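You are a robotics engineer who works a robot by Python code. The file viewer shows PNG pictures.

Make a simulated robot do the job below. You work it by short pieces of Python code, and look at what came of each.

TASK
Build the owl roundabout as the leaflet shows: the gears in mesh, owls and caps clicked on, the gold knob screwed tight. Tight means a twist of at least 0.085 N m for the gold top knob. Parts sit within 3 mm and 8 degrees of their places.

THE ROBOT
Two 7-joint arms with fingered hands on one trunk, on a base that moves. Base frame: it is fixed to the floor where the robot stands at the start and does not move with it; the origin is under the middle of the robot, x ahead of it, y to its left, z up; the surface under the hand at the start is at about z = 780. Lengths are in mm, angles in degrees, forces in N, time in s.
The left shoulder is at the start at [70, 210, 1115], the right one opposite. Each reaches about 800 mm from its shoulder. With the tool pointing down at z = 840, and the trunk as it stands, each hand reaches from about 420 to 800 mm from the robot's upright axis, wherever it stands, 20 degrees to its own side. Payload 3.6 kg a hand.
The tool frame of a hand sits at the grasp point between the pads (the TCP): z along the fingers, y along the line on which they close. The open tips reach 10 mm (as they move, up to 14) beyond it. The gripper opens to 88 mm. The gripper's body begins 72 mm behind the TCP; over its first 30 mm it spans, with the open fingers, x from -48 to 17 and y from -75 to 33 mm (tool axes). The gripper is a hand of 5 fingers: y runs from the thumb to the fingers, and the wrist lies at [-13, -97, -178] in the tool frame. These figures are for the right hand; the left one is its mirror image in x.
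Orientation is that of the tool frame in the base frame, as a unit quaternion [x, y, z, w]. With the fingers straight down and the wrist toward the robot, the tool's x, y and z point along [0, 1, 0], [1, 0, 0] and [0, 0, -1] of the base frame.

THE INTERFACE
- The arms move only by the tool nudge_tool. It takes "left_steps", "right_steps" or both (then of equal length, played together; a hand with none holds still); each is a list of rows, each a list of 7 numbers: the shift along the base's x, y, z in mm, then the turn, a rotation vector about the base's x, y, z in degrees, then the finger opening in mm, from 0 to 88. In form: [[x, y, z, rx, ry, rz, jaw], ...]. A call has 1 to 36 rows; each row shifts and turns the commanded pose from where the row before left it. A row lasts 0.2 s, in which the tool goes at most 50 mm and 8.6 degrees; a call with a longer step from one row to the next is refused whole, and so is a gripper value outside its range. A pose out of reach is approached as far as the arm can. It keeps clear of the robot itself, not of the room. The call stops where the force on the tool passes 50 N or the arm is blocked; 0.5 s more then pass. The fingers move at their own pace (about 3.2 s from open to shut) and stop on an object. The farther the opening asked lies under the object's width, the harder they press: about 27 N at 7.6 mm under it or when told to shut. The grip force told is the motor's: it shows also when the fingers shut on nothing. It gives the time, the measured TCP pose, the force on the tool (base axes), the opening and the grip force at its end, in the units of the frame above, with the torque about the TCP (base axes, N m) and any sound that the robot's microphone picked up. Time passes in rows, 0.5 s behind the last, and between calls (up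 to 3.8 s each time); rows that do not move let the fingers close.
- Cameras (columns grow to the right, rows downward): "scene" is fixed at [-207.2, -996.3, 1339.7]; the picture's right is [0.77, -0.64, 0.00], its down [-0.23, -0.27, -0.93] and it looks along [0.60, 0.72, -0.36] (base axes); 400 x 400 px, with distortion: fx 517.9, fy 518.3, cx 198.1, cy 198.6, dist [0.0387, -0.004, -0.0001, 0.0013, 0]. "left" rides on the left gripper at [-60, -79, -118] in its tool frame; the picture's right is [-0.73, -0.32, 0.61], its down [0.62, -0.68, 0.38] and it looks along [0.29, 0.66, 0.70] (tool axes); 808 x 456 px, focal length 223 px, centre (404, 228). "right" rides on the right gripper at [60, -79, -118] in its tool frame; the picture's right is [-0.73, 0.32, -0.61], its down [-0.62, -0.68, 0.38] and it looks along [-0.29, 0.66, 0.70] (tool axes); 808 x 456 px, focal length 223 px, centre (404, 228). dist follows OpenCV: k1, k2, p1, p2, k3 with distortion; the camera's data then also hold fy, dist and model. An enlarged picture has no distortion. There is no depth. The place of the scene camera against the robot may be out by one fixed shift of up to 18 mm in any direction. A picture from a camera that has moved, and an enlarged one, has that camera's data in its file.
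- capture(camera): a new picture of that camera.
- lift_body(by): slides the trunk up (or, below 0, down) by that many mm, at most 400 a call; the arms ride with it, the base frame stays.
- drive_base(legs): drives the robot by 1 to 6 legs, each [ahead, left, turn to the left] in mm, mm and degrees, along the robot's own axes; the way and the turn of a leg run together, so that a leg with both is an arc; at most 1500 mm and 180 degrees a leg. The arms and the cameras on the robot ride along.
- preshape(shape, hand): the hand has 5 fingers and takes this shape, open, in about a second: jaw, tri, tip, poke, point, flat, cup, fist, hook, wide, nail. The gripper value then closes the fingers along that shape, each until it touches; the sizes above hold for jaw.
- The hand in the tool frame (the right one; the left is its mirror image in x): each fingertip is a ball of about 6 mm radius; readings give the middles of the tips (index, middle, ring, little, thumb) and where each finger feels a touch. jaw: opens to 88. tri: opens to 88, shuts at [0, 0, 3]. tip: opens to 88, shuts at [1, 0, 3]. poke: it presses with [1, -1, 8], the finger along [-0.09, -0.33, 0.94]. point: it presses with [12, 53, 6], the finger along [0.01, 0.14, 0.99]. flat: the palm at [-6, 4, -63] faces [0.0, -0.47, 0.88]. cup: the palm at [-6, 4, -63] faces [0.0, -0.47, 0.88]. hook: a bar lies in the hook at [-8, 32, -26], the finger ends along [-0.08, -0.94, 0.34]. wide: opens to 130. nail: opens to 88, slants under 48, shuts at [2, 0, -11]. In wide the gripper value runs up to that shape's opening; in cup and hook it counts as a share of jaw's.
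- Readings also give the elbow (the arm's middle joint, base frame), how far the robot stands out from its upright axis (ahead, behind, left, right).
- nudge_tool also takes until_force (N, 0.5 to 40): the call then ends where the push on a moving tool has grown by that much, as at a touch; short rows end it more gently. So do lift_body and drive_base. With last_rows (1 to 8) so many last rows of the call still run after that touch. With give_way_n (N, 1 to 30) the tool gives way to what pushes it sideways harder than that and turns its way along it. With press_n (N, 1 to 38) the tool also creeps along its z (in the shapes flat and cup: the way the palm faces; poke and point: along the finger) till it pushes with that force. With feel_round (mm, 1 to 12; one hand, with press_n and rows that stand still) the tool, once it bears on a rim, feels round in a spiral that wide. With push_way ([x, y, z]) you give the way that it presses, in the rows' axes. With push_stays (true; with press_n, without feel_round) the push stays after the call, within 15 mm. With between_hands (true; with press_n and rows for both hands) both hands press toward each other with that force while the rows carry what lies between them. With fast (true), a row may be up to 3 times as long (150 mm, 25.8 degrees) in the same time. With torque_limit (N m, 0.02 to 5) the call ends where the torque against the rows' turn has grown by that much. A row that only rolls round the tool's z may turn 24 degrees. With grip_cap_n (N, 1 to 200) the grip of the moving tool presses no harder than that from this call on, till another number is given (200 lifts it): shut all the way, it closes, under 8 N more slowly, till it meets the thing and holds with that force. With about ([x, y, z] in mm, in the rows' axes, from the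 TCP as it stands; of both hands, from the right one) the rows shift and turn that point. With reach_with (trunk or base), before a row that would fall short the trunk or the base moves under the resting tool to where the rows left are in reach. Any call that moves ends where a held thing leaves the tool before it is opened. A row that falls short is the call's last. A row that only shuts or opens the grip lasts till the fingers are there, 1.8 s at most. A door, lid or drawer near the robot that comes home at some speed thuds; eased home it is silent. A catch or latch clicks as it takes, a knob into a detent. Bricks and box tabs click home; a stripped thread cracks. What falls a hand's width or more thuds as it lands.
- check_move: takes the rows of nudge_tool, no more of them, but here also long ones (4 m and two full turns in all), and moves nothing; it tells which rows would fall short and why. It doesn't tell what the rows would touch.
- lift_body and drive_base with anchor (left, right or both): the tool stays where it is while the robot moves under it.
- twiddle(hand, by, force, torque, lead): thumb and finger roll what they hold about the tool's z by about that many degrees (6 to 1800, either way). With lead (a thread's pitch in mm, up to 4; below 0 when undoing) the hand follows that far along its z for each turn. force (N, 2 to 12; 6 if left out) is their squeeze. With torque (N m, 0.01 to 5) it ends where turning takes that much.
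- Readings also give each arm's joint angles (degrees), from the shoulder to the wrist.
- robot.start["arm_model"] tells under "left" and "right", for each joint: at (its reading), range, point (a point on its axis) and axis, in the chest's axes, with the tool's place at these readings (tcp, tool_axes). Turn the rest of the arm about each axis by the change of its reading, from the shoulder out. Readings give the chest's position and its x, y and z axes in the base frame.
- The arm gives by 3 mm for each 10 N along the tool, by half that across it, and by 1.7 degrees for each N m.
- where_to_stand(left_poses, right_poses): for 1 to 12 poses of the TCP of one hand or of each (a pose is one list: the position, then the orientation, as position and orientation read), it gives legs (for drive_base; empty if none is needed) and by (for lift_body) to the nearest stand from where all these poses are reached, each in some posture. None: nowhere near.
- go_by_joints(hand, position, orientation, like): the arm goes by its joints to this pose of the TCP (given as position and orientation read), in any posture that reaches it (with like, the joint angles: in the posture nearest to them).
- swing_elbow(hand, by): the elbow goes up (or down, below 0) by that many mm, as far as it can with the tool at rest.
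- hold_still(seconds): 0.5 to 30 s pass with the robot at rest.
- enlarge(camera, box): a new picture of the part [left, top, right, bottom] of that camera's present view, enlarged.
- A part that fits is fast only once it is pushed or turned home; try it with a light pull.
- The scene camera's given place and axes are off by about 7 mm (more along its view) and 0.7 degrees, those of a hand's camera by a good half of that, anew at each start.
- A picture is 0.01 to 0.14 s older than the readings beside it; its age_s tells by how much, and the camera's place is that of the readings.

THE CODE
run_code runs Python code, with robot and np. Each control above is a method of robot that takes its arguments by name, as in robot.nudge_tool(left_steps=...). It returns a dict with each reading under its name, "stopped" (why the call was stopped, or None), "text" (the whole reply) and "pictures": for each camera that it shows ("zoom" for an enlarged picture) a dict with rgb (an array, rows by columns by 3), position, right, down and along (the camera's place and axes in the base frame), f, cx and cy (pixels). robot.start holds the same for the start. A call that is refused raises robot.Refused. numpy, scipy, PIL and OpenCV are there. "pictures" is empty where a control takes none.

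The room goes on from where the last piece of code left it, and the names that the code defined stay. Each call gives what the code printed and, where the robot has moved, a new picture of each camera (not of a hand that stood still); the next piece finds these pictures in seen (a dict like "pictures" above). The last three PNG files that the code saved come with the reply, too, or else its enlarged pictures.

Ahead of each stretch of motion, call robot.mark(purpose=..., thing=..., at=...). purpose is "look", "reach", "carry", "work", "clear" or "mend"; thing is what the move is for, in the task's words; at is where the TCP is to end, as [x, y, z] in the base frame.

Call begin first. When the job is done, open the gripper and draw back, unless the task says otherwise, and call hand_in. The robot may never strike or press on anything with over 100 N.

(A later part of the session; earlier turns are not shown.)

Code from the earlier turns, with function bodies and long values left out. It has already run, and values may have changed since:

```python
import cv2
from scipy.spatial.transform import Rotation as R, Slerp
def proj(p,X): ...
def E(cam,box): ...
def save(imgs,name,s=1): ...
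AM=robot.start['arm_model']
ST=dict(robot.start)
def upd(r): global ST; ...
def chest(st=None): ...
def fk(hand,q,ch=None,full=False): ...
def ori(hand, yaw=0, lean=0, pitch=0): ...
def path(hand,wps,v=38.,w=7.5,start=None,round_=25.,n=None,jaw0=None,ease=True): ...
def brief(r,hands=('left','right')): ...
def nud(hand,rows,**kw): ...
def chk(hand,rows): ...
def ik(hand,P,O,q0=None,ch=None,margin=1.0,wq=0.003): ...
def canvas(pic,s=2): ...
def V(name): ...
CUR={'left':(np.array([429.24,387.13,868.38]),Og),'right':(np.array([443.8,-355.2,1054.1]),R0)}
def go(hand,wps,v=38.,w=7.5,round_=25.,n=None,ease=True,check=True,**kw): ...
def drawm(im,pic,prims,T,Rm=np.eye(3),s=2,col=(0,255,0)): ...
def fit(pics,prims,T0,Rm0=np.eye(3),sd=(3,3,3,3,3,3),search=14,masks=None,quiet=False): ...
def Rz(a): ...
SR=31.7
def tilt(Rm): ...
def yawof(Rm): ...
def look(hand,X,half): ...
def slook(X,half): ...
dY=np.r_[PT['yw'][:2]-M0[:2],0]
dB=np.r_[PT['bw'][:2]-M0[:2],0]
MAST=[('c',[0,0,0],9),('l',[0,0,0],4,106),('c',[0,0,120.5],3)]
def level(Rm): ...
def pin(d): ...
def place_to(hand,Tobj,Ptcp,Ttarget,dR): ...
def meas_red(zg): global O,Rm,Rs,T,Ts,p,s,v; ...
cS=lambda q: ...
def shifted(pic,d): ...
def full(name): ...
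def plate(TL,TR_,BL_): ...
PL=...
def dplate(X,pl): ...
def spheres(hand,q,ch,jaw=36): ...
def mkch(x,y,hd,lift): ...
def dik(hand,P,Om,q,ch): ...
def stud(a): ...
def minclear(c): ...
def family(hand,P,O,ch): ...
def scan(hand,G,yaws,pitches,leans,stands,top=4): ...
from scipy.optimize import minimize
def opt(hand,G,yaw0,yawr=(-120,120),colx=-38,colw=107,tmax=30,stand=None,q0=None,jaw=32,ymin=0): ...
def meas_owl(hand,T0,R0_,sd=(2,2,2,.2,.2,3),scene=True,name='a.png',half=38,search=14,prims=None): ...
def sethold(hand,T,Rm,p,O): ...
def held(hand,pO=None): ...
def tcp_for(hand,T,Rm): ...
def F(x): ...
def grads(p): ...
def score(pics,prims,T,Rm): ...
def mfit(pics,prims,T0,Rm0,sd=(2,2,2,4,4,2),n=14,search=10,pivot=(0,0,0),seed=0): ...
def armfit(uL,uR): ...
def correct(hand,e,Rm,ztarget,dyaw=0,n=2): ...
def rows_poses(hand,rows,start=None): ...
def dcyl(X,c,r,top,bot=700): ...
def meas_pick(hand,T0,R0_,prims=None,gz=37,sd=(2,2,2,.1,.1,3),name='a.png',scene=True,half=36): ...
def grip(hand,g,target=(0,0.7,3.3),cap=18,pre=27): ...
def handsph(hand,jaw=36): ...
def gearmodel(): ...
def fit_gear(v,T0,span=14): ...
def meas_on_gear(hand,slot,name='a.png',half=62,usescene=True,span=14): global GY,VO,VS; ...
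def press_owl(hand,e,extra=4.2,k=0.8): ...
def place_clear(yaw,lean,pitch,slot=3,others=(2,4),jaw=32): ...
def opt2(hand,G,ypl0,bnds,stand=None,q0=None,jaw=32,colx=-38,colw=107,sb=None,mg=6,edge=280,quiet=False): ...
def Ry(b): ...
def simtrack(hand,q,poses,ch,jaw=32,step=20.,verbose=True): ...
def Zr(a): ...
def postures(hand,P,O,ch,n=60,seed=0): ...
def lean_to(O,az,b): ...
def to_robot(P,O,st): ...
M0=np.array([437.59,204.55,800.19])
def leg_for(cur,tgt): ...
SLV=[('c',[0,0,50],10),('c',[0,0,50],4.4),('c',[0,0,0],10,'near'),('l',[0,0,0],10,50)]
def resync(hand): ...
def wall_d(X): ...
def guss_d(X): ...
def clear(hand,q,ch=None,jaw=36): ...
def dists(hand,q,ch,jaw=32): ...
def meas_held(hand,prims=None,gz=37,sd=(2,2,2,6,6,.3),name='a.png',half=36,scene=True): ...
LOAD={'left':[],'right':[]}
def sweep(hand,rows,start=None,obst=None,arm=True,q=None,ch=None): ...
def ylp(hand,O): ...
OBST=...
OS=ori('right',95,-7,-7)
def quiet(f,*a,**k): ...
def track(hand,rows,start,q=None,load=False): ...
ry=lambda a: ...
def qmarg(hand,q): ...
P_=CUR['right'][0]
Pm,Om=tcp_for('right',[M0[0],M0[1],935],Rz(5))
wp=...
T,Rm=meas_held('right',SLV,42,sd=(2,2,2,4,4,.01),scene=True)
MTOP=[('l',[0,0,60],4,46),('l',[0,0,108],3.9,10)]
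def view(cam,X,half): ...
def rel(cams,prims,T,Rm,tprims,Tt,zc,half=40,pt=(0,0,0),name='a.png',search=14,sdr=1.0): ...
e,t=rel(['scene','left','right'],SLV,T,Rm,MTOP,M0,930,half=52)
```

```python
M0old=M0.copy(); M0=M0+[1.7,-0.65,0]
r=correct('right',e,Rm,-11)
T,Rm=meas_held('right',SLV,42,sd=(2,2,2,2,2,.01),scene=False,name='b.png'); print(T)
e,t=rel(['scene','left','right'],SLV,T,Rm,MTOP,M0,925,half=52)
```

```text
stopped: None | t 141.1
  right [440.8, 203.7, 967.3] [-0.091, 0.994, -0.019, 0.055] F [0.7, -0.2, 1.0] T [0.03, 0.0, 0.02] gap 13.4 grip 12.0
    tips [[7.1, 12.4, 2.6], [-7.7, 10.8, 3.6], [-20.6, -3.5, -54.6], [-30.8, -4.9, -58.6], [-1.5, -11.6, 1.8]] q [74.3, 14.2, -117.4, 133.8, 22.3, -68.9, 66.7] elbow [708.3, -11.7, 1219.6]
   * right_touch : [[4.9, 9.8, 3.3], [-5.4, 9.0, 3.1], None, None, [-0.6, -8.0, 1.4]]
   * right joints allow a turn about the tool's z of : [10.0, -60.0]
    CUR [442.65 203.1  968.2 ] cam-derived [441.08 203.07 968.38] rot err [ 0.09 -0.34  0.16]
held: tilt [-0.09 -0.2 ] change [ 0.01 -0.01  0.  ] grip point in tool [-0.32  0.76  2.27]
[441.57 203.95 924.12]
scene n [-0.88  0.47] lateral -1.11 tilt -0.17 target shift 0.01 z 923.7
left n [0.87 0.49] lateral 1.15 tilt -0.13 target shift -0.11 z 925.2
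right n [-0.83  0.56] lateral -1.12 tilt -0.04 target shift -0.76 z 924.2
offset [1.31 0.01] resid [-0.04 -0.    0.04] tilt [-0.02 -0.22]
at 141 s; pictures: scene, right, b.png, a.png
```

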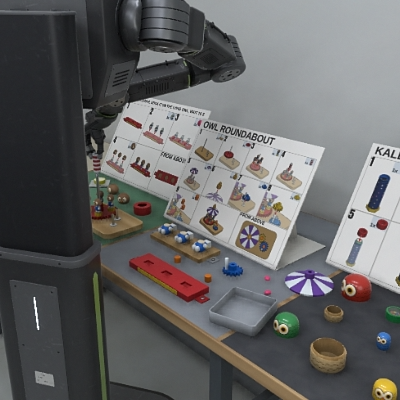

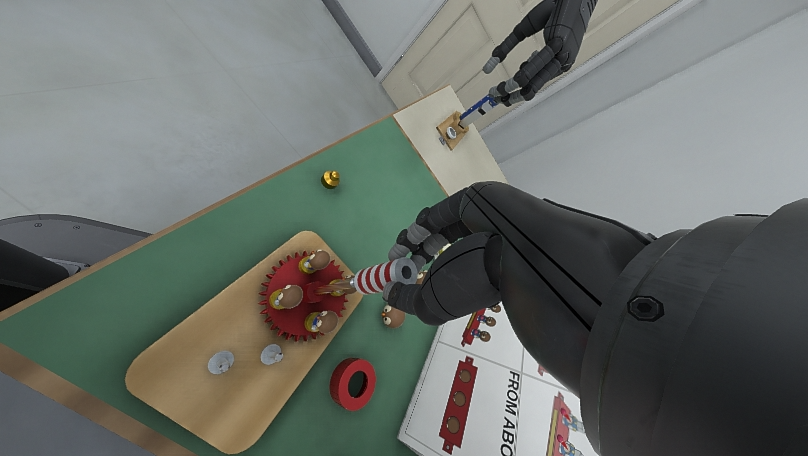

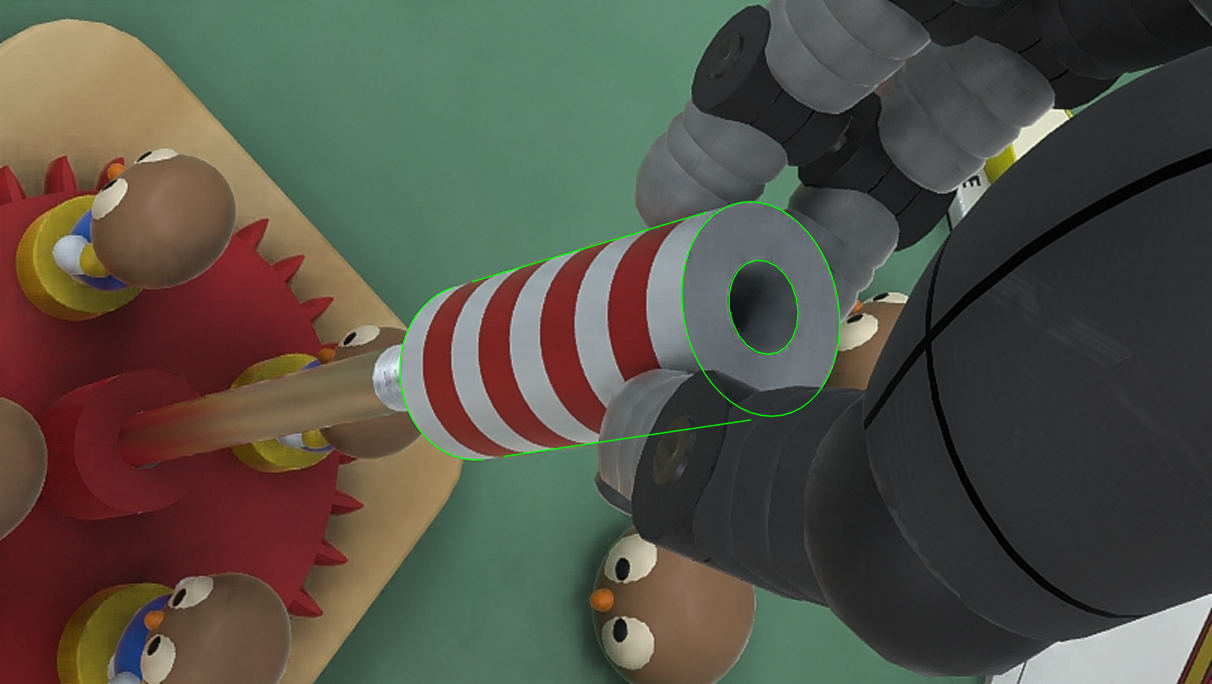

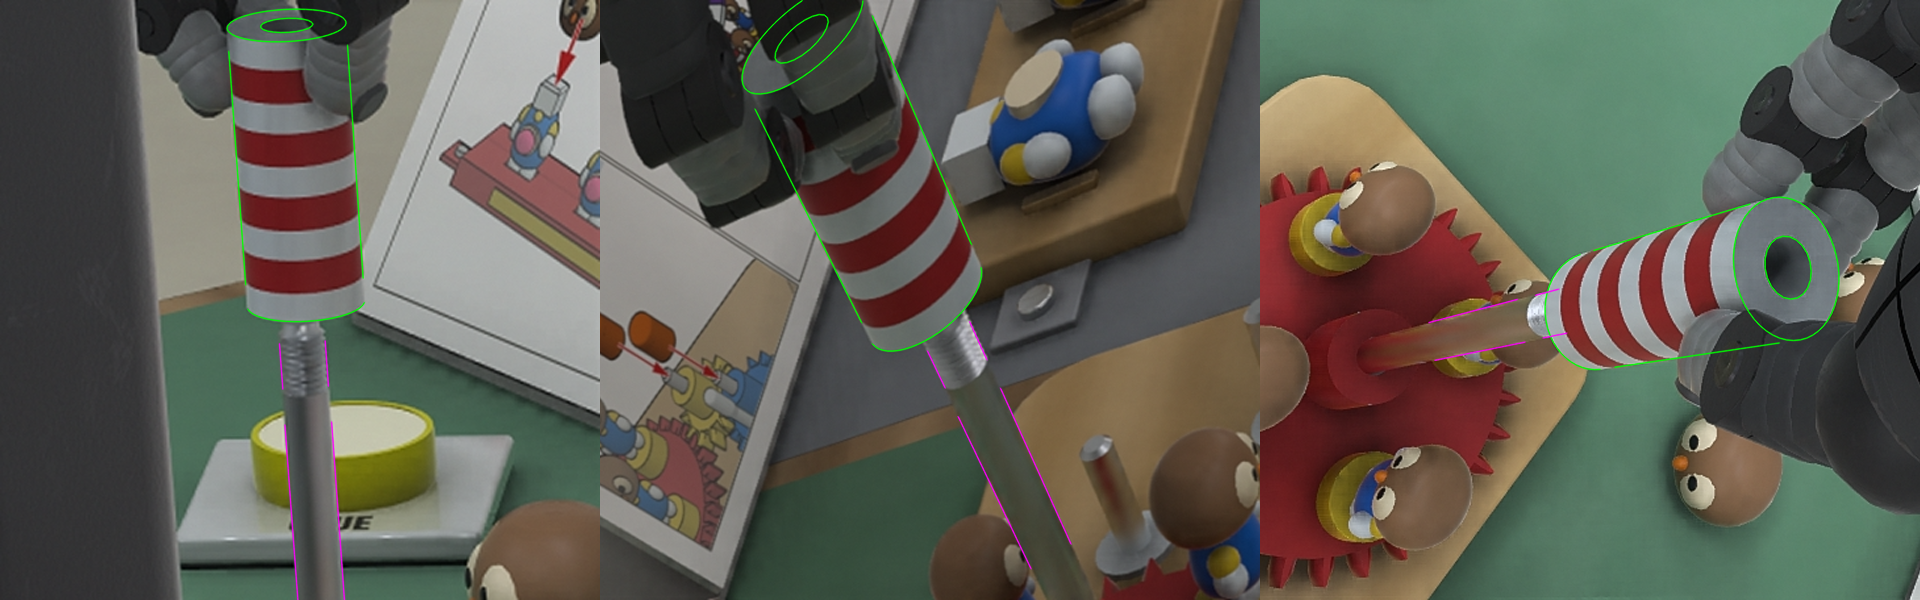

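```python
rows=[[-1.0,0,-1.5,0,0,0,0],[0,0,-1.5,0,0,0,0],[0,0,-3,0,0,0,0]]+[[0,0,-5,0,0,0,0]]*17+[[0,0,-3,0,0,0,0],[0,0,-2,0,0,0,0]]
sweep('right',rows,obst={})
r=nud('right',rows,until_force=4); resync('right'); print(CUR['right'][0])
T,Rm=meas_held('right',SLV,42,sd=(2,2,2,2,2,.01),scene=False,name='b.png'); print(T)
save([canvas(slook(M0+[0,0,70],80),1.7)[:680],canvas(look('left',M0+[0,0,70],80),1.5)[:680,250:950]],'a.png')
```

```text
{} q end [  64.   14. -125.  119.   10.  -59.   67.] elbow [ 686.  -22. 1166.] ik err 0.1 limit (10, 4, 0.0)
stopped: None | t 145.9
  right [441.1, 201.7, 872.3] [-0.091, 0.994, -0.019, 0.055] F [-0.8, 0.4, 1.9] T [0.03, -0.02, 0.02] gap 11.8 grip 12.2
    tips [[6.5, 13.0, 2.8], [-7.7, 10.8, 3.6], [-20.6, -3.5, -54.6], [-30.8, -4.9, -58.6], [0.3, -12.4, 2.3]] q [63.6, 13.5, -125.0, 119.5, 9.0, -60.1, 67.5] elbow [685.0, -19.0, 1163.4]
   * right_touch : [[4.8, 10.1, 3.2], [-4.6, 9.2, 4.1], None, None, [-0.2, -7.4, 2.6]]
   * right joints allow a turn about the tool's z of : [20.0, -50.0]
[440.96 202.44 872.65]
held: tilt [-0.35 -0.57] change [ 0.37 -0.32  0.  ] grip point in tool [0.3  0.68 2.13]
[440.9  204.15 828.83]
at 146 s; pictures: scene, right, b.png, a.png
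```

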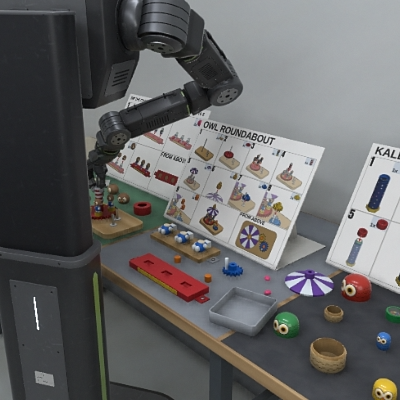

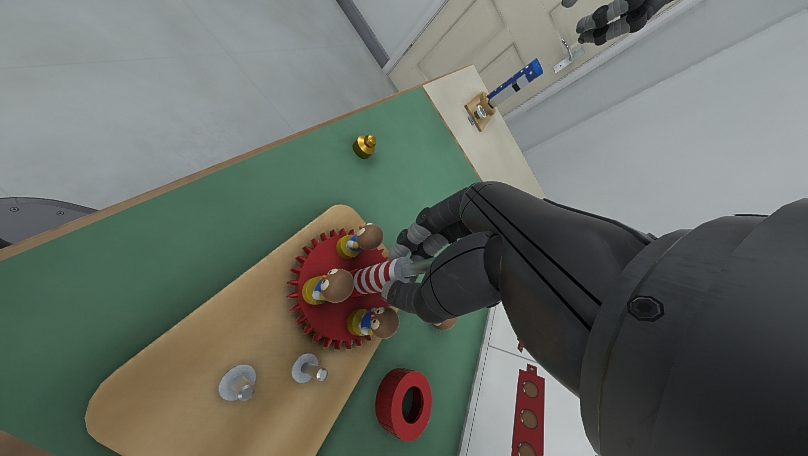

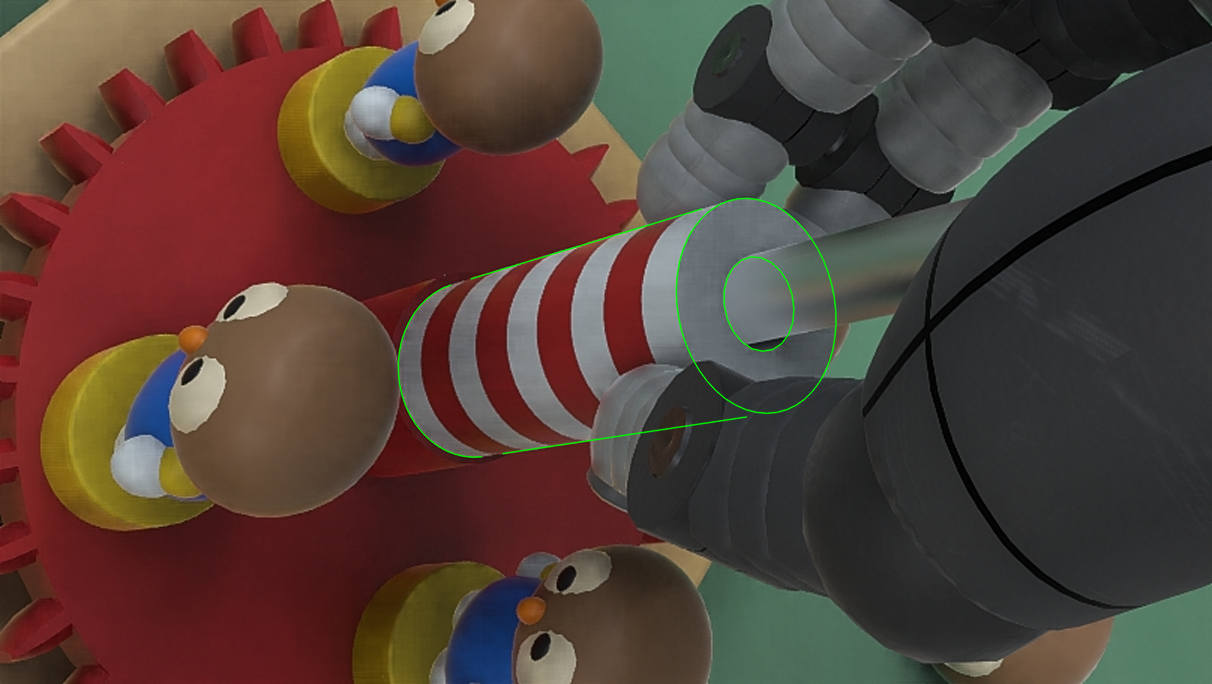

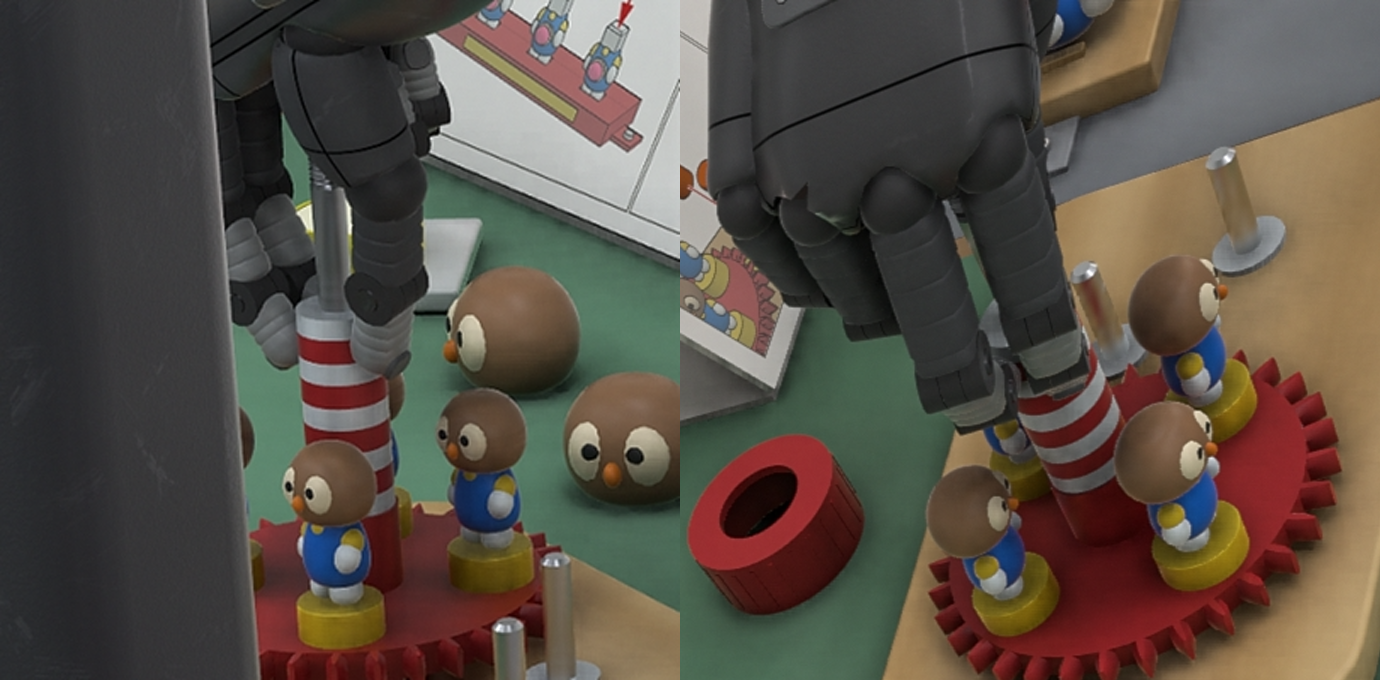

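```python
a=E('scene',[160,140,250,230]); b=E('scene',[225,140,325,240]); c=E('scene',[185,190,275,280])
save([a,b,c],'a.png',1.6)
sc=slook([608.6,-399.9,800],70); sb=slook([516.7,-256.2,795],40)
save([sc,sb],'b.png',2)
```

```text
at 146 s; pictures: a.png, b.png
```

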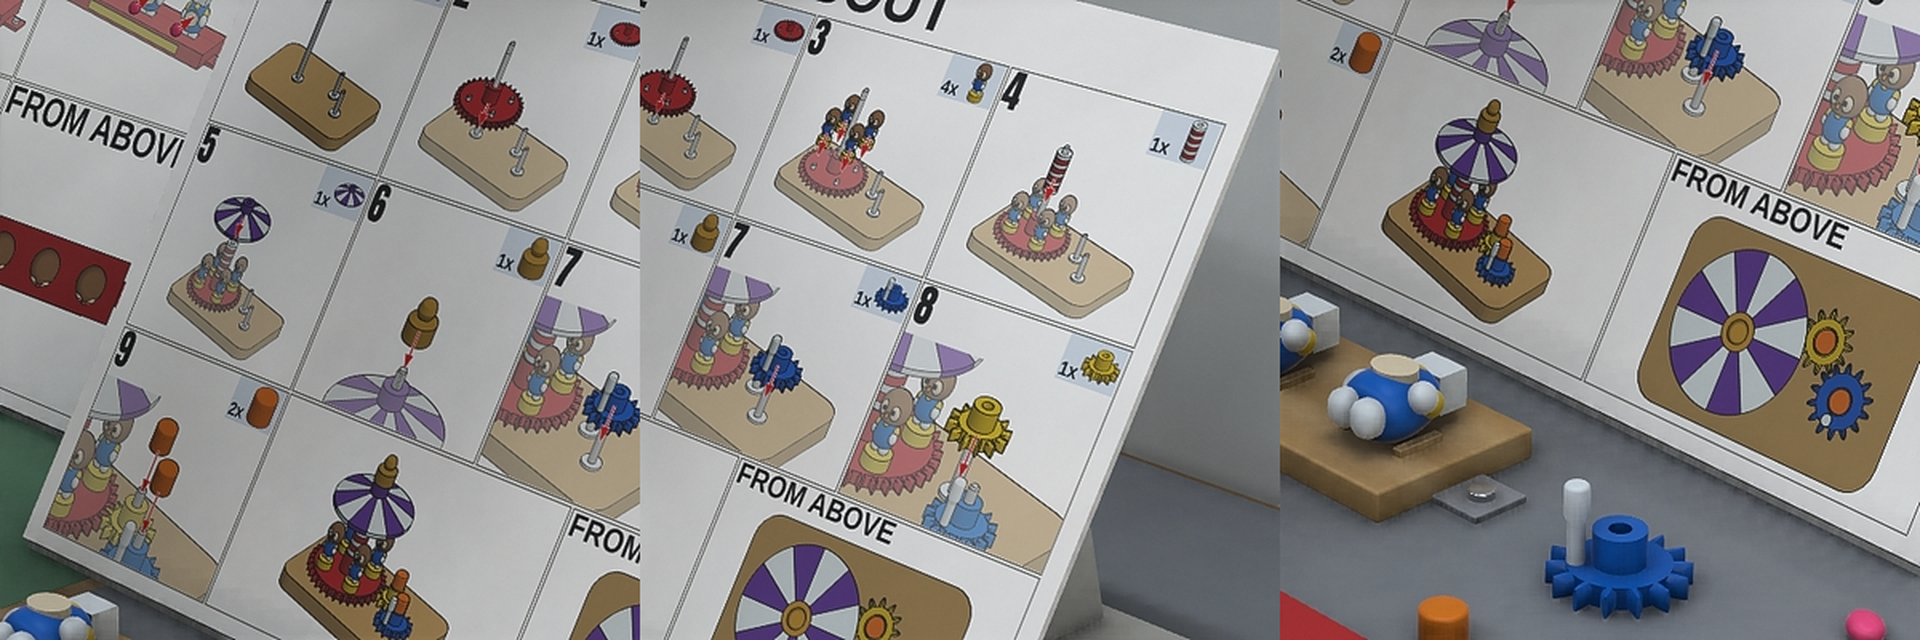

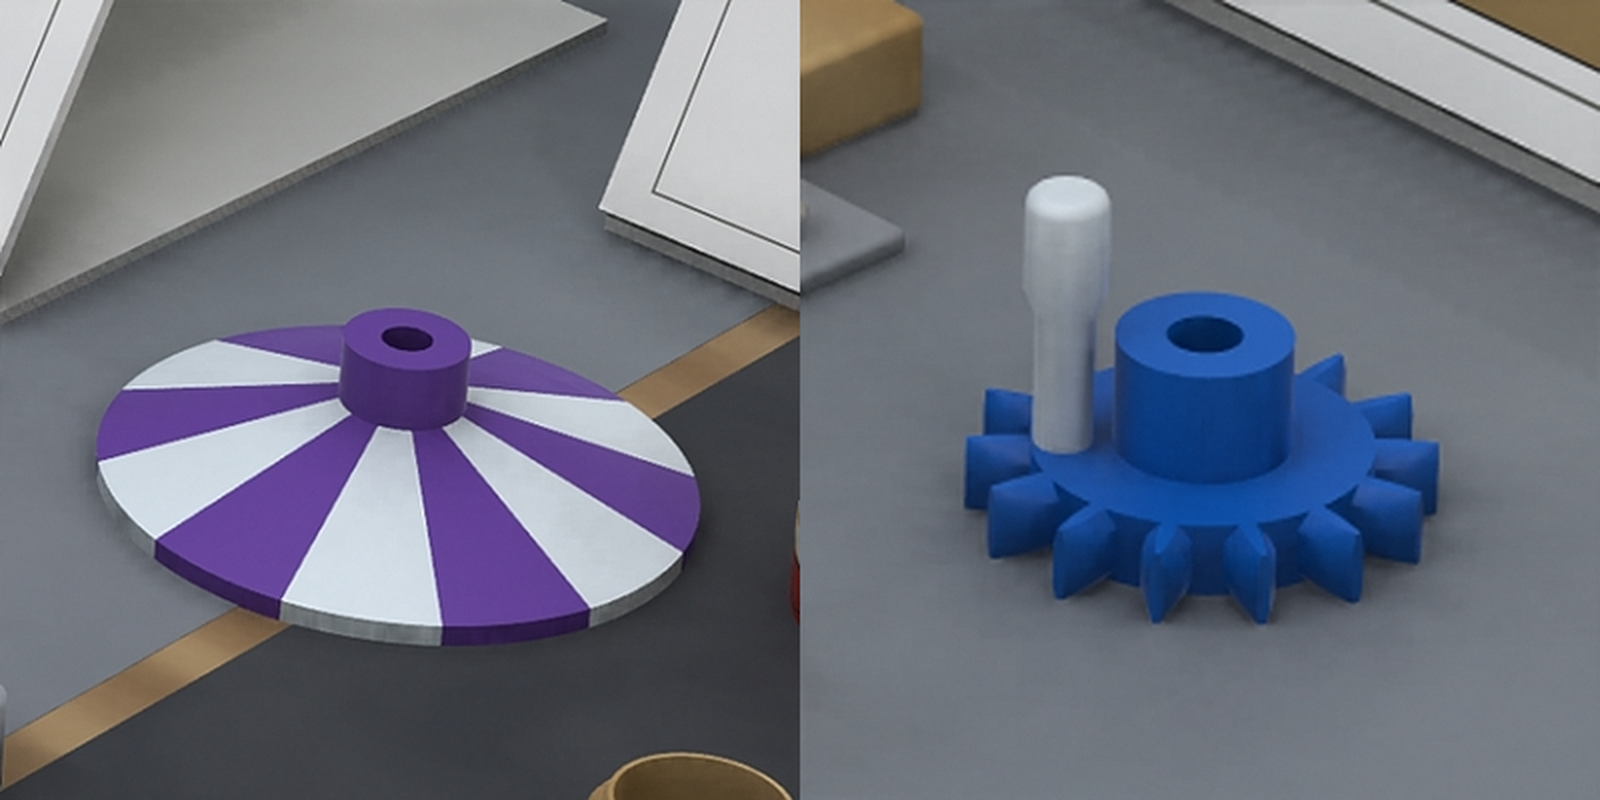

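```python
fa=E('scene',[232,216,280,264])
CAN=[('c',[0,0,30],11),('c',[0,0,30],4.4),('c',[0,0,18],11,'near'),('l',[0,0,18],11,12),('c',[0,0,7],52),('c',[0,0,3.5],52,'near')]
sc=slook([608.6,-399.9,800],60)
im=canvas(sc,2); drawm(im,sc,CAN,[608.6,-399.9,780],s=2)
save([canvas(fa,2),im],'a.png')
```

```text
at 146 s; pictures: a.png
```

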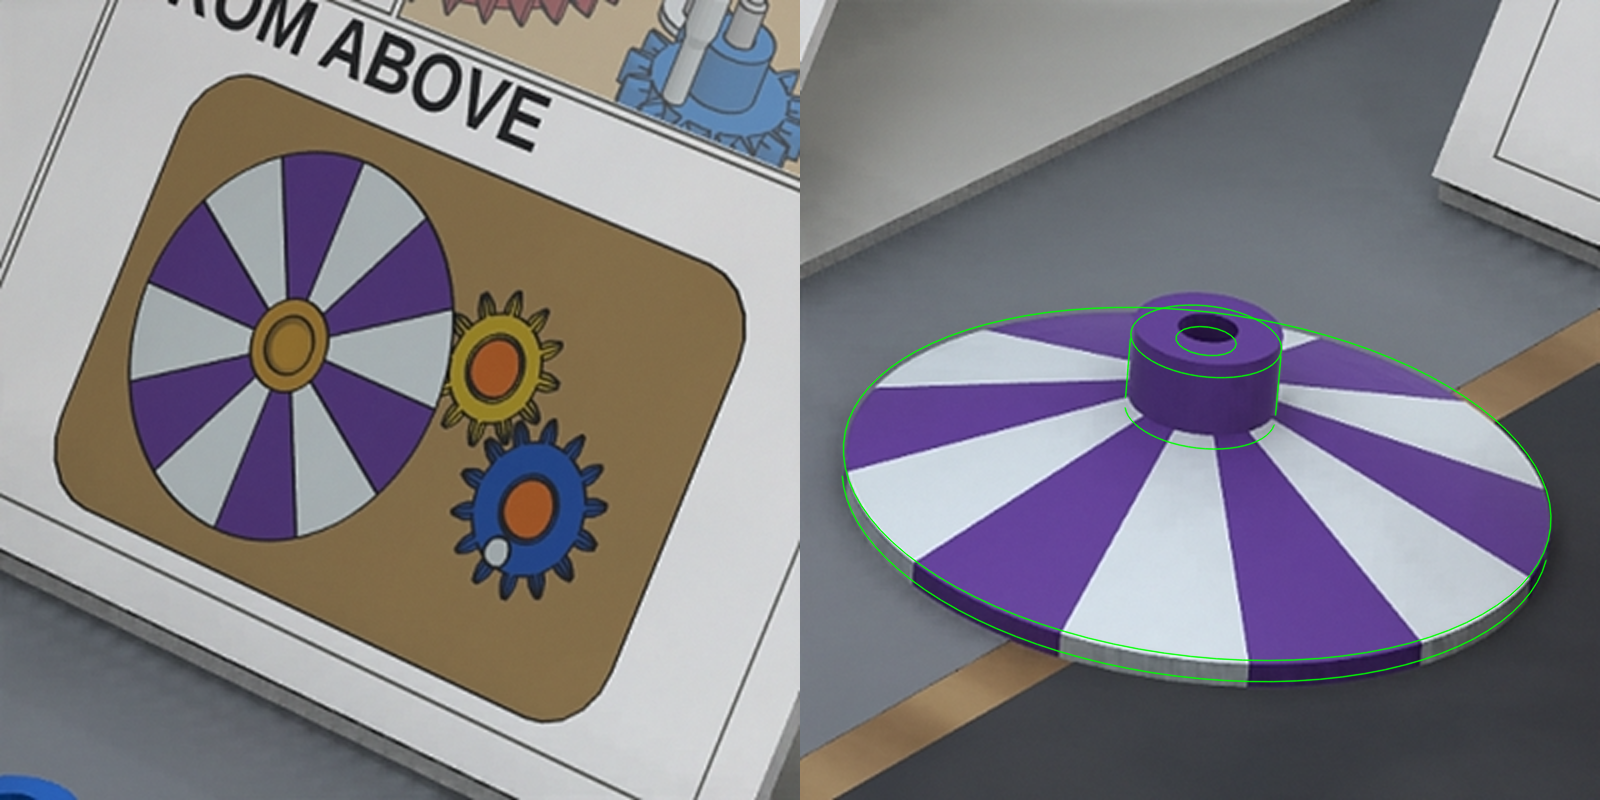

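```python
CAN=[('c',[0,0,32],11),('c',[0,0,32],4.4),('c',[0,0,20],11,'near'),('l',[0,0,20],11,12),('c',[0,0,7],52),('c',[0,0,3],52,'near')]
C0,Rc=fit(sc,CAN,[608.6,-399.9,780],np.eye(3),sd=(3,3,.3,1,1,.01)); print(C0,tilt(Rc))
def stripe(pic,T,Rm,mask=None):
    a=np.arange(0,360,1.); out=0
    for r_,z_ in((46,8.9),(38,11.4),(30,14)):
        X=T+np.stack([r_*np.cos(np.radians(a)),r_*np.sin(np.radians(a)),z_+0*a],1)@Rm.T; u=proj(pic,X).astype(np.float32)-0.5
        c=cv2.remap(pic['rgb'],u[None,:,0],u[None,:,1],cv2.INTER_LINEAR)[0].astype(float)
        pur=((c[:,2]-c[:,1])>25)*1.0; out=out+((pur-pur.mean())*np.exp(6j*np.radians(a))).sum()
    return (np.degrees(np.angle(out))/6+15+yawof(Rm))%60   # azimuth where purple ends going CCW
print('stripe',stripe(sc,C0,np.eye(3)))
print(PL.keys(),PL['owlleaf'])
for yaw in range(-20,111,15):
    O=ori('right',yaw,0,-1); P=C0+[0,0,27]-O.apply([0,.7,3])
    q,e=ik('right',P,O,q0=[20,60,-100,110,40,-30,0],ch=chest(),margin=4); print(yaw,q.round(),round(e,1),fk('right',q,chest(),True)[2][3].round(),minclear(clear('right',q)))
```

```text
fit: shift [[1.0, 1.0]] d [ 0.25  0.07  0.25  0.63 -0.73 -0.  ] +- [0.41 0.3  0.26 0.14 0.14 0.01] inl 156 / 257
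[ 608.85 -399.83  780.25] [-0.73 -0.63]
stripe 17.236158780563542
dict_keys(['owlleaf', 'kal', 'leftleaf']) (array([ 735.4,  107.8, 1046. ]), array([ 0.02, -1.  , -0.  ]), np.float64(419.58438960476116), array([-0.49, -0.01, -0.87]), np.float64(299.2687216511221))
-20 [   3.   87. -106.  101.  141.   56.    2.] 0.0 [ 597. -380. 1271.] (68, 'owlleaf:hand')
-5 [   3.   86. -109.   97.  126.   55.    2.] 0.0 [ 595. -380. 1270.] (64, 'owlleaf:hand')
10 [-14.  86. -93.  92. 111.  54.   1.] 0.0 [ 590. -384. 1270.] (58, 'owlleaf:hand')
25 [   0.   86. -109.   87.   98.   55.    2.] 0.0 [ 593. -381. 1267.] (50, 'owlleaf:hand')
40 [  -0.   85. -108.   82.   84.   54.    2.] 0.0 [ 593. -381. 1264.] (43, 'owlleaf:hand')
55 [   0.   85. -108.   77.   69.   55.    2.] 0.0 [ 594. -380. 1262.] (40, 'owlleaf:hand')
70 [   3.   84. -107.   72.   55.   55.    2.] 0.0 [ 595. -378. 1259.] (37, 'owlleaf:hand')
85 [   6.   84. -108.   69.   40.   55.    2.] 0.0 [ 598. -376. 1257.] (33, 'owlleaf:hand')
100 [  10.   84. -108.   66.   26.   55.    1.] 0.0 [ 601. -374. 1256.] (34, 'owlleaf:hand')
at 146 s; pictures: none, as the robot has not moved
```

```python
M0=np.array([439.4,203.7,800.19])
def setob():
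    OBST['mast']=(M0[:2],4,920.8)
    for k,a_ in zip((1,2,3,4),(58.6,148.6,238.6,-31.4)): OBST['owl%d'%k]=(M0[:2]+SR*np.array([np.cos(np.radians(a_)),np.sin(np.radians(a_))]),11,855.6)
    OBST['pinY']=(M0[:2]+dY[:2],3.3,830.2); OBST['pinB']=(M0[:2]+dB[:2],3.3,830.2)
setob(); LOAD['right']=[]
P_,O_=CUR['right']; res=[]
rng=np.random.default_rng(1)
for yp in (28,88):
  OC=ori('right',yp,0,-1); PC=C0+[0,0,27.5]-OC.apply([0,.7,3]); rr=[]
  for i in range(50):
    P1=np.array([rng.uniform(500,590),rng.uniform(0,100),rng.uniform(900,950)]); P2=np.array([rng.uniform(530,600),rng.uniform(-250,-150),rng.uniform(880,930)])
    a1=(rng.uniform(60,110),rng.uniform(-10,25),rng.uniform(-25,10)); a2=(rng.uniform(yp,100),rng.uniform(-10,25),rng.uniform(-20,10))
    wp=[(P_+[0,0,75],O_,34),(P1,ori('right',*a1),36),(P2,ori('right',*a2),36),(PC+[-5,15,70],OC,36),(PC+[0,0,30],OC,36)]
    rows=path('right',wp,start=CUR['right'],round_=15); q,lim,cm,em=track('right',rows,CUR['right'])
    rr.append((min(lim.min(),cm/3)-0.3*len(rows)-em,lim.round(),round(cm),wp,q.round(),len(rows),np.round(np.r_[P1,P2,a1,a2])))
  rr.sort(key=lambda x:-x[0]); res.append(rr)
  for r_ in rr[:3]: print(yp,r_[1:3],r_[4:]); chk('right',path('right',r_[3],start=CUR['right'],round_=15))
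```

```text
28 (array([92., 37.,  4.,  8., 72., 16., 93.]), 17) (array([  34.,   92., -141.,   92.,   92.,   53.,    1.]), 26, array([ 578.,   73.,  930.,  550., -172.,  893.,   64.,   24.,   -6.,   84.,    9.,   -2.]))
26 rows: every row is in reach
28 (array([67.,  1.,  2.,  2., 36., 15., 88.]), 16) (array([ 103.,  146., -145.,   93.,  128.,  -24.,  -84.]), 23, array([ 518.,   99.,  938.,  555., -186.,  899.,   79.,    8.,  -24.,   64.,   24.,  -11.]))
23 rows: every row is in reach
28 (array([ 68.,   3.,   0.,   0., 118.,  15.,  78.]), 16) (array([ 102.,  144., -147.,   92.,  -46.,   22.,   91.]), 22, array([ 561.,   44.,  921.,  580., -219.,  906.,   73.,    4.,   -6.,   39.,   -0.,   -7.]))
22 rows: every row is in reach
88 (array([57., 14.,  0.,  7., 32., 16., 45.]), 35) (array([ 113.,  133., -147.,   75.,  122.,  -64., -126.]), 22, array([ 549.,   37.,  938.,  539., -213.,  902.,  108.,   14.,   -0.,  100.,   -2.,   -2.]))
22 rows: every row is in reach
88 (array([57., 12.,  0.,  5., 41., 16., 46.]), 33) (array([ 113.,  133., -147.,   75.,  122.,  -64., -126.]), 22, array([ 504.,   11.,  926.,  548., -221.,  917.,  103.,   20.,  -12.,   97.,   20.,  -15.]))
22 rows: every row is in reach
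88 (array([57., 14.,  0.,  8., 23., 16., 41.]), 24) (array([ 113.,  133., -147.,   75.,  122.,  -64., -126.]), 22, array([ 501.,   64.,  912.,  597., -230.,  896.,  109.,    8.,    7.,   97.,   -6.,  -14.]))
22 rows: every row is in reach
at 146 s; pictures: scene
```

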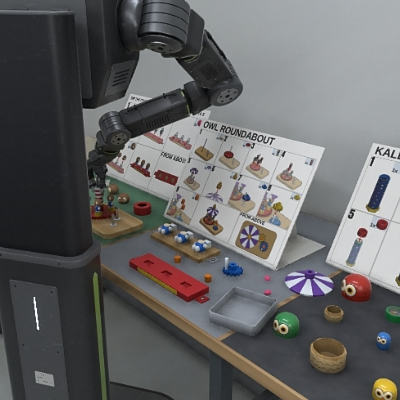

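```python
res=[]
for yp in (88,):
  OC=ori('right',yp,0,-1); PC=C0+[0,0,27.5]-OC.apply([0,.7,3]); rr=[]
  for i in range(90):
    P1=np.array([rng.uniform(440,500),rng.uniform(60,110),rng.uniform(915,935)]); P2=np.array([rng.uniform(440,520),rng.uniform(-200,-80),rng.uniform(870,890)])
    a1=(rng.uniform(90,100),rng.uniform(-10,5),rng.uniform(-8,3)); a2=(rng.uniform(88,95),rng.uniform(-10,5),rng.uniform(-8,3))
    wp=[(P_+[0,0,75],O_,34),(P1,ori('right',*a1),36),(P2,ori('right',*a2),36),(PC+[-10,15,70],OC,36),(PC+[0,0,30],OC,36)]
    rows=path('right',wp,start=CUR['right'],round_=15); q,lim,cm,em=track('right',rows,CUR['right'])
    rr.append((min(lim.min(),cm/3)-0.3*len(rows)-em-0.1*abs(q[1]-90),lim.round(),round(cm),wp,q.round(),len(rows),np.round(np.r_[P1,P2,a1,a2])))
  rr.sort(key=lambda x:-x[0]); res.append(rr)
  for r_ in rr[:6]: print(yp,r_[1:3],r_[4:],fk('right',r_[4],chest(),True)[2][3].round()); chk('right',path('right',r_[3],start=CUR['right'],round_=15))
```

```text
88 (array([ 99.,  35.,   0.,   1., 130.,  16., 101.]), 38) (array([  48.,   91., -147.,   75.,   34.,   54.,    2.]), 22, array([ 487.,  106.,  918.,  511., -179.,  882.,   90.,    3.,   -3.,   90.,    4.,   -7.])) [ 595. -383. 1292.]
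22 rows: every row is in reach
88 (array([ 99.,  36.,   0.,   0., 130.,  15., 101.]), 36) (array([  48.,   91., -147.,   75.,   34.,   54.,    2.]), 22, array([461., 107., 926., 512., -89., 888.,  95.,  -1.,  -2.,  88.,   4.,  -6.])) [ 595. -383. 1292.]
22 rows: every row is in reach
88 (array([ 99.,  36.,   0.,   0., 130.,  15., 103.]), 38) (array([  48.,   91., -147.,   75.,   34.,   54.,    2.]), 22, array([ 442.,  101.,  926.,  513., -180.,  879.,  100.,   -0.,   -2.,   91.,    4.,   -8.])) [ 595. -383. 1292.]
22 rows: right hand would fall short: row 7, 8, 9, 10 (row 7: joint 4 at its end (1 is at the shoulder); short by 7.0 mm and 0.0 degrees; another posture of the arm reaches the last pose; with reach_with the robot looks for a place from which the rows are in reach)
88 (array([ 95.,  30.,   0.,   0., 106.,  13.,  89.]), 38) (array([  48.,   90., -147.,   75.,   34.,   54.,    2.]), 22, array([ 489.,   94.,  928.,  495., -158.,  890.,   93.,   -7.,   -1.,   89.,    5.,   -2.])) [ 599. -381. 1288.]
22 rows: right hand would fall short: row 7, 8, 9, 10, 11 (row 7: joint 4 at its end (1 is at the shoulder); short by 12.0 mm and 0.0 degrees; another posture of the arm reaches the last pose; with reach_with the robot looks for a place from which the rows are in reach)
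88 (array([ 57.,  14.,   0.,   0., 106.,  14., 101.]), 36) (array([ 113.,  133., -147.,   75.,  -58.,   64.,   54.]), 22, array([480.,  68., 918., 512., -89., 884.,  92.,  -3.,  -4.,  89.,  -6.,  -7.])) [ 419. -413. 1217.]
22 rows: right hand would fall short: row 8, 9, 10 (row 8: joint 4 at its end (1 is at the shoulder); short by 26.0 mm and 1.0 degrees; another posture of the arm reaches the last pose; with reach_with the robot looks for a place from which the rows are in reach)
88 (array([ 57.,  14.,   0.,   0., 106.,   7.,  95.]), 38) (array([ 113.,  133., -147.,   75.,  -58.,   64.,   54.]), 22, array([ 472.,   69.,  921.,  495., -141.,  876.,   91.,   -9.,    2.,   91.,    3.,   -5.])) [ 419. -413. 1217.]
22 rows: right hand would fall short: row 7, 8, 9 (row 7: joint 4 at its end (1 is at the shoulder); short by 19.0 mm and 1.0 degrees; another posture of the arm reaches the last pose; with reach_with the robot looks for a place from which the rows are in reach)
at 146 s; pictures: scene
```

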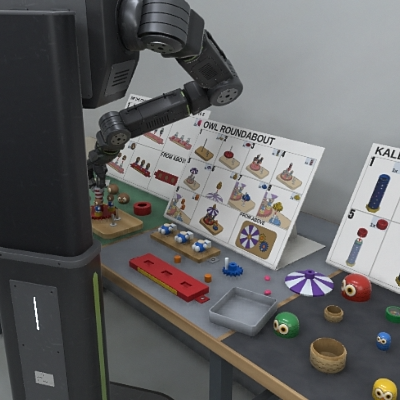

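```python
robot.mark(purpose="clear",thing="striped sleeve",at=[float(x) for x in CUR['right'][0]+[0,0,75]])
r=nud('right',[[0,0,0,0,0,0,34]])
r=upd(robot.lift_body(by=75)); brief(r); resync('right'); resync('left'); print(CUR['right'][0],CUR['left'][0],chest()[0])
P_,O_=CUR['right']; res=[]
for yp in (28,88):
  OC=ori('right',yp,0,-1); PC=C0+[0,0,27.5]-OC.apply([0,.7,3]); rr=[]
  for i in range(40):
    P1=np.array([rng.uniform(450,510),rng.uniform(60,110),rng.uniform(925,945)]); P2=np.array([rng.uniform(500,560),rng.uniform(-220,-150),rng.uniform(885,905)])
    a1=(rng.uniform(85,100),0,-2); a2=(rng.uniform(yp,92),0,-1)
    wp=[(P1,ori('right',*a1),36),(P2,ori('right',*a2),36),(PC+[-8,12,70],OC,36),(PC+[0,0,35],OC,36)]
    rows=path('right',wp,start=CUR['right'],round_=25); q,lim,cm,em=track('right',rows,CUR['right'])
    rr.append((min(lim.min(),cm/3)-0.3*len(rows)-em-0.1*abs(q[1]-90),lim.round(),round(cm),wp,q.round(),len(rows),np.round(np.r_[P1,P2,a1,a2])))
  rr.sort(key=lambda x:-x[0]); res.append(rr)
  for r_ in rr[:3]: print(yp,r_[1:3],r_[4:],fk('right',r_[4],chest(),True)[2][3].round()); chk('right',path('right',r_[3],start=CUR['right'])+[[0,0,-35,0,0,0,36]])
```

```text
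stopped: None | t 147.4
  right [439.8, 201.9, 871.0] [-0.091, 0.994, -0.019, 0.055] F [1.1, -0.1, 0.1] T [-0.02, 0.0, -0.01] gap 33.2 grip 0.0
    tips [[7.8, 23.1, 2.5], [-6.9, 22.7, 3.1], [-20.8, -6.7, -47.0], [-30.7, -7.2, -53.2], [0.2, -23.5, 3.5]] q [63.4, 13.5, -125.1, 119.4, 8.8, -60.1, 67.5] elbow [685.1, -22.6, 1162.2]
   * left_mean force : [0.08, -0.05, 0.14]
   * right_mean force : [-0.43, 0.28, 0.89]
   * right joints allow a turn about the tool's z of : [20.0, -50.0]
stopped: None | t 148.9
  left [372.2, 490.1, 1087.4] [0.914, 0.405, -0.001, -0.001] F [0.6, 0.7, -0.2] T [0.01, 0.0, 0.01] gap 32.4 grip 0.0
    tips [[-8.7, 23.1, 3.5], [8.2, 22.7, 3.3], [20.9, -6.7, -46.9], [30.9, -6.7, -52.0], [0.1, -23.4, 3.1]] q [96.0, 93.7, -119.5, 115.2, 116.6, -50.5, -71.2] elbow [48.9, 489.2, 1375.1]
  right [440.7, 202.3, 945.5] [-0.091, 0.994, -0.019, 0.055] F [0.8, 0.1, 0.0] T [-0.01, 0.0, 0.01] gap 33.2 grip 0.1
    tips [[7.8, 23.1, 2.5], [-6.9, 22.7, 3.1], [-20.8, -6.7, -47.0], [-29.8, -6.8, -52.4], [-0.2, -24.6, 3.4]] q [64.0, 13.1, -125.7, 119.2, 8.8, -59.8, 68.4] elbow [686.6, -17.7, 1241.1]
[441.52 202.46 946.04] [ 371.48  490.3  1087.34] [ 264.7   16.2 1389.6]
28 (array([ 0., 36.,  7., 10., 73., 21.,  0.]), 21) (array([-62.,  75., -30.,  84., -91., -39., 172.]), 21, array([ 454.,   77.,  938.,  556., -214.,  894.,   99.,    0.,   -2.,   31.,    0.,   -1.])) [ 535. -407. 1325.]
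22 rows: right hand would fall short: row 19, 20, 21 (row 19: joint 7 at its end (1 is at the shoulder); short by 19.0 mm and 0.0 degrees; another posture of the arm reaches the last pose; with reach_with the robot looks for a place from which the rows are in reach)
28 (array([ 0., 36., 11., 13., 73., 18.,  0.]), 19) (array([-63.,  75., -30.,  84., -91., -39., 172.]), 21, array([ 485.,   80.,  927.,  551., -186.,  886.,   92.,    0.,   -2.,   31.,    0.,   -1.])) [ 534. -407. 1326.]
22 rows: every row is in reach
28 (array([ 0., 36.,  3., 12., 74., 22.,  0.]), 27) (array([-55.,  79., -43.,  84., -86., -44., 172.]), 21, array([ 501.,   65.,  933.,  526., -197.,  903.,   92.,    0.,   -2.,   77.,    0.,   -1.])) [ 554. -400. 1329.]
22 rows: every row is in reach
88 (array([95., 36.,  0., 11., 26., 18.,  0.]), 32) (array([  29.,   71., -147.,   60., -119.,  -63.,  172.]), 20, array([ 475.,   76.,  938.,  556., -151.,  893.,   86.,    0.,   -2.,   91.,    0.,   -1.])) [ 619. -343. 1279.]
21 rows: every row is in reach
88 (array([95., 36.,  0., 13., 28., 18.,  0.]), 36) (array([  29.,   71., -147.,   60., -119.,  -63.,  172.]), 20, array([ 487.,   91.,  934.,  527., -151.,  893.,   95.,    0.,   -2.,   88.,    0.,   -1.])) [ 619. -343. 1279.]
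21 rows: every row is in reach
88 (array([95., 36.,  0., 12., 28., 18.,  0.]), 39) (array([  29.,   71., -147.,   60., -119.,  -63.,  172.]), 20, array([ 500.,  106.,  938.,  526., -215.,  899.,   87.,    0.,   -2.,   89.,    0.,   -1.])) [ 619. -343. 1279.]
21 rows: every row is in reach
at 149 s; pictures: scene, right, left
```

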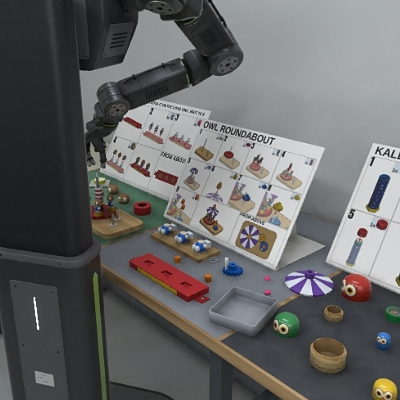

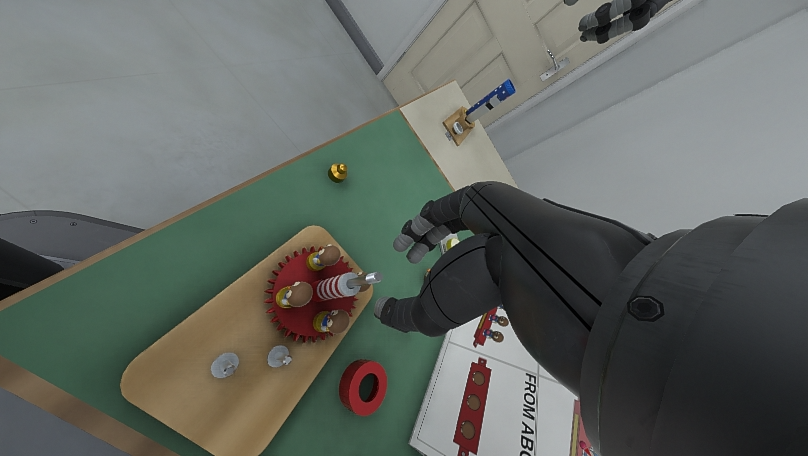

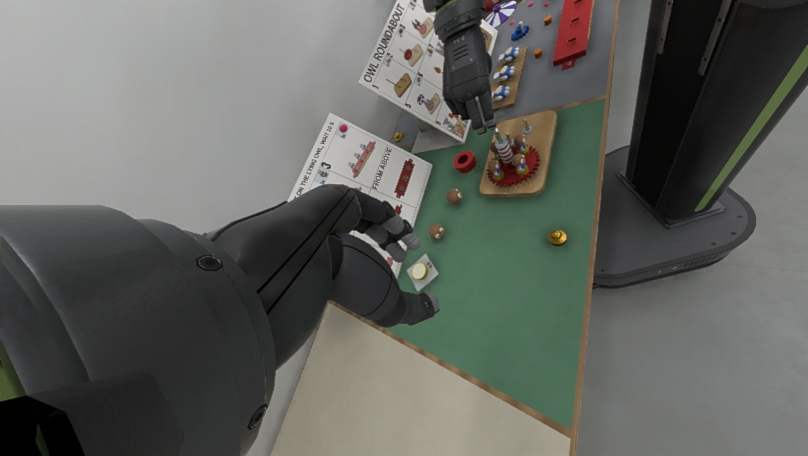

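```python
def bestq(hand,P,O,q0,ch=None):
    ch=ch or chest(); rg=np.array(AM[hand]['range']); Om=O.as_matrix()
    def eq(x):
        p,o=fk(hand,x[:7],ch); return np.r_[p-P,3*R.from_matrix(o@Om.T).as_rotvec(degrees=True)]
    s=minimize(lambda x:-x[7],np.r_[q0,0],method='SLSQP',constraints=[{'type':'eq','fun':eq},{'type':'ineq','fun':lambda x:np.r_[x[:7]-rg[:,0],rg[:,1]-x[:7]]-x[7]}],options=dict(maxiter=200,ftol=1e-3))
    return s.x[:7],s.x[7],np.abs(eq(s.x)).max()
for yaw in (-30,0,28,60,88,120,148):
  for l_ in (0,-6):
    O=ori('right',yaw,l_,-1); P=C0+[0,0,27.5]-O.apply([0,.7,3])
    q,e=ik('right',P,O,q0=[0,75,-110,70,-110,-55,165],ch=chest()); q,m,e=bestq('right',P,O,q); print(yaw,l_,q.round(),round(m),round(e,1),fk('right',q,chest(),True)[2][3].round(),minclear(clear('right',q)))
```

```text
-30 0 [-53.  63. -28.  87. -33. -41. 159.] 13 0.0 [ 494. -404. 1279.] (64, 'owlleaf:hand')
-30 -6 [-46.  67. -36.  89. -23. -47. 152.] 20 0.0 [ 516. -398. 1278.] (61, 'owlleaf:hand')
0 0 [-61.  53.  -9.  78. -83. -21. 167.] 5 0.0 [ 441. -408. 1273.] (62, 'owlleaf:hand')
0 -6 [-51.  65. -34.  82. -59. -37. 157.] 15 0.0 [ 503. -403. 1283.] (55, 'owlleaf:hand')
28 0 [-15.  72. -89.  68. -90. -50. 187.] -15 0.0 [ 562. -377. 1271.] (48, 'owlleaf:hand')
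28 -6 [-40.  69. -53.  72. -91. -41. 173.] -1 0.0 [ 529. -395. 1280.] (45, 'owlleaf:hand')
60 0 [  17.   63. -143.   54.  -95.  -66.  185.] -13 0.0 [ 599. -334. 1238.] (40, 'owlleaf:hand')
60 -6 [  15.   66. -137.   59.  -91.  -64.  175.] -3 0.0 [ 597. -341. 1246.] (38, 'owlleaf:hand')
88 0 [  21.   59. -153.   44. -107.  -71.  178.] -6 0.0 [ 605. -318. 1224.] (33, 'owlleaf:hand')
88 -6 [  18.   62. -145.   48. -108.  -69.  170.] 2 0.0 [ 601. -329. 1232.] (33, 'owlleaf:hand')
120 0 [  24.   61. -144.   40. -140.  -66.  169.] 3 0.0 [ 614. -316. 1230.] (41, 'owlleaf:hand')
120 -6 [  19.   62. -137.   41. -138.  -67.  162.] 10 0.0 [ 605. -325. 1232.] (42, 'owlleaf:hand')
148 0 [  33.   61. -146.   46. -163.  -58.  160.] 1 0.0 [ 635. -305. 1243.] (38, 'owlleaf:hand')
148 -6 [  28.   62. -142.   43. -159.  -61.  152.] 5 0.0 [ 625. -313. 1239.] (45, 'owlleaf:hand')
at 149 s; pictures: none, as the robot has not moved
```

```python
def search_route(hand,mk,x0,sd,start,q=None,iters=70,seed=0,extra=None,wlen=0.3):
    rng=np.random.default_rng(seed); best=None; x0=np.array(x0,float); sd=np.array(sd,float)
    for i in range(iters):
        x=x0 if best is None else best[1]+rng.normal(size=len(x0))*sd*(1.0 if i<iters*.5 else .5)*(rng.random(len(x0))<.6)
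        wp=mk(x); rows=path(hand,wp,start=start); q_,lim,cm,em=track(hand,rows,start,q)
        if extra: cm=min(cm,extra(rows,start))
        sc_=min(lim.min(),cm/2.5,15)+0.05*np.minimum(lim,20).sum()+0.05*min(cm,45)-wlen*len(rows)-em
        if best is None or sc_>best[0]: best=(sc_,x,lim.round(),round(cm),q_.round(),len(rows))
    print(best[2:],best[1].round()); return mk(best[1])
def floor_clear(hand,zmin):
    def f(rows,start):
        return min(p[2]-zmin+40 for p,O,j in rows_poses(hand,rows,start) if -330<p[1]<150)
    return f
WC={}
for yp in (-32,-47):
    OC=ori('right',yp,-2,-1); PC=C0+[0,0,27.5]-OC.apply([0,.7,3])
    mk=lambda x:[(x[0:3],ori('right',*x[6:9]),36),(x[3:6],ori('right',*x[9:12]),36),(PC+[-10,14,70],OC,36),(PC+[0,0,35],OC,36)]
    WC[yp]=search_route('right',mk,[490,70,930,530,-200,895,70,0,-2,5,0,-2],[15,20,6,15,20,6,8,3,3,8,3,3],CUR['right'],extra=floor_clear('right',885),iters=50)
    chk('right',path('right',WC[yp],start=CUR['right'])+[[0,0,-35,0,0,0,36]]); sweep('right',path('right',WC[yp],start=CUR['right']))
```

```text
(array([ 19.,  36.,  13.,  11., 112.,  18.,   0.]), 44, array([-44.,  77., -48.,  97., -25., -51., 169.]), 22) [ 528.   30.  932.  519. -255.  899.   66.    3.   -2.    4.   10.   -9.]
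23 rows: every row is in reach
{'mast': (11.8, 0, 1.7)} q end [-43.  77. -49.  97. -25. -51. 169.] elbow [ 557. -395. 1314.] ik err 0.2 limit (0, 7, 16.3)
(array([ 20.,  36.,  20.,  12., 127.,   0.,   0.]), 44, array([-43.,  78., -45., 100., -10., -54., 169.]), 23) [ 496.   53.  920.  506. -209.  902.   51.   -7.    2.   -7.    1.   -7.]
24 rows: every row is in reach
{'mast': (9.5, 0, 2.3)} q end [-45.  76. -42.  98. -10. -53. 168.] elbow [ 554. -396. 1312.] ik err 0.2 limit (0, 6, 5.0)
at 149 s; pictures: scene
```

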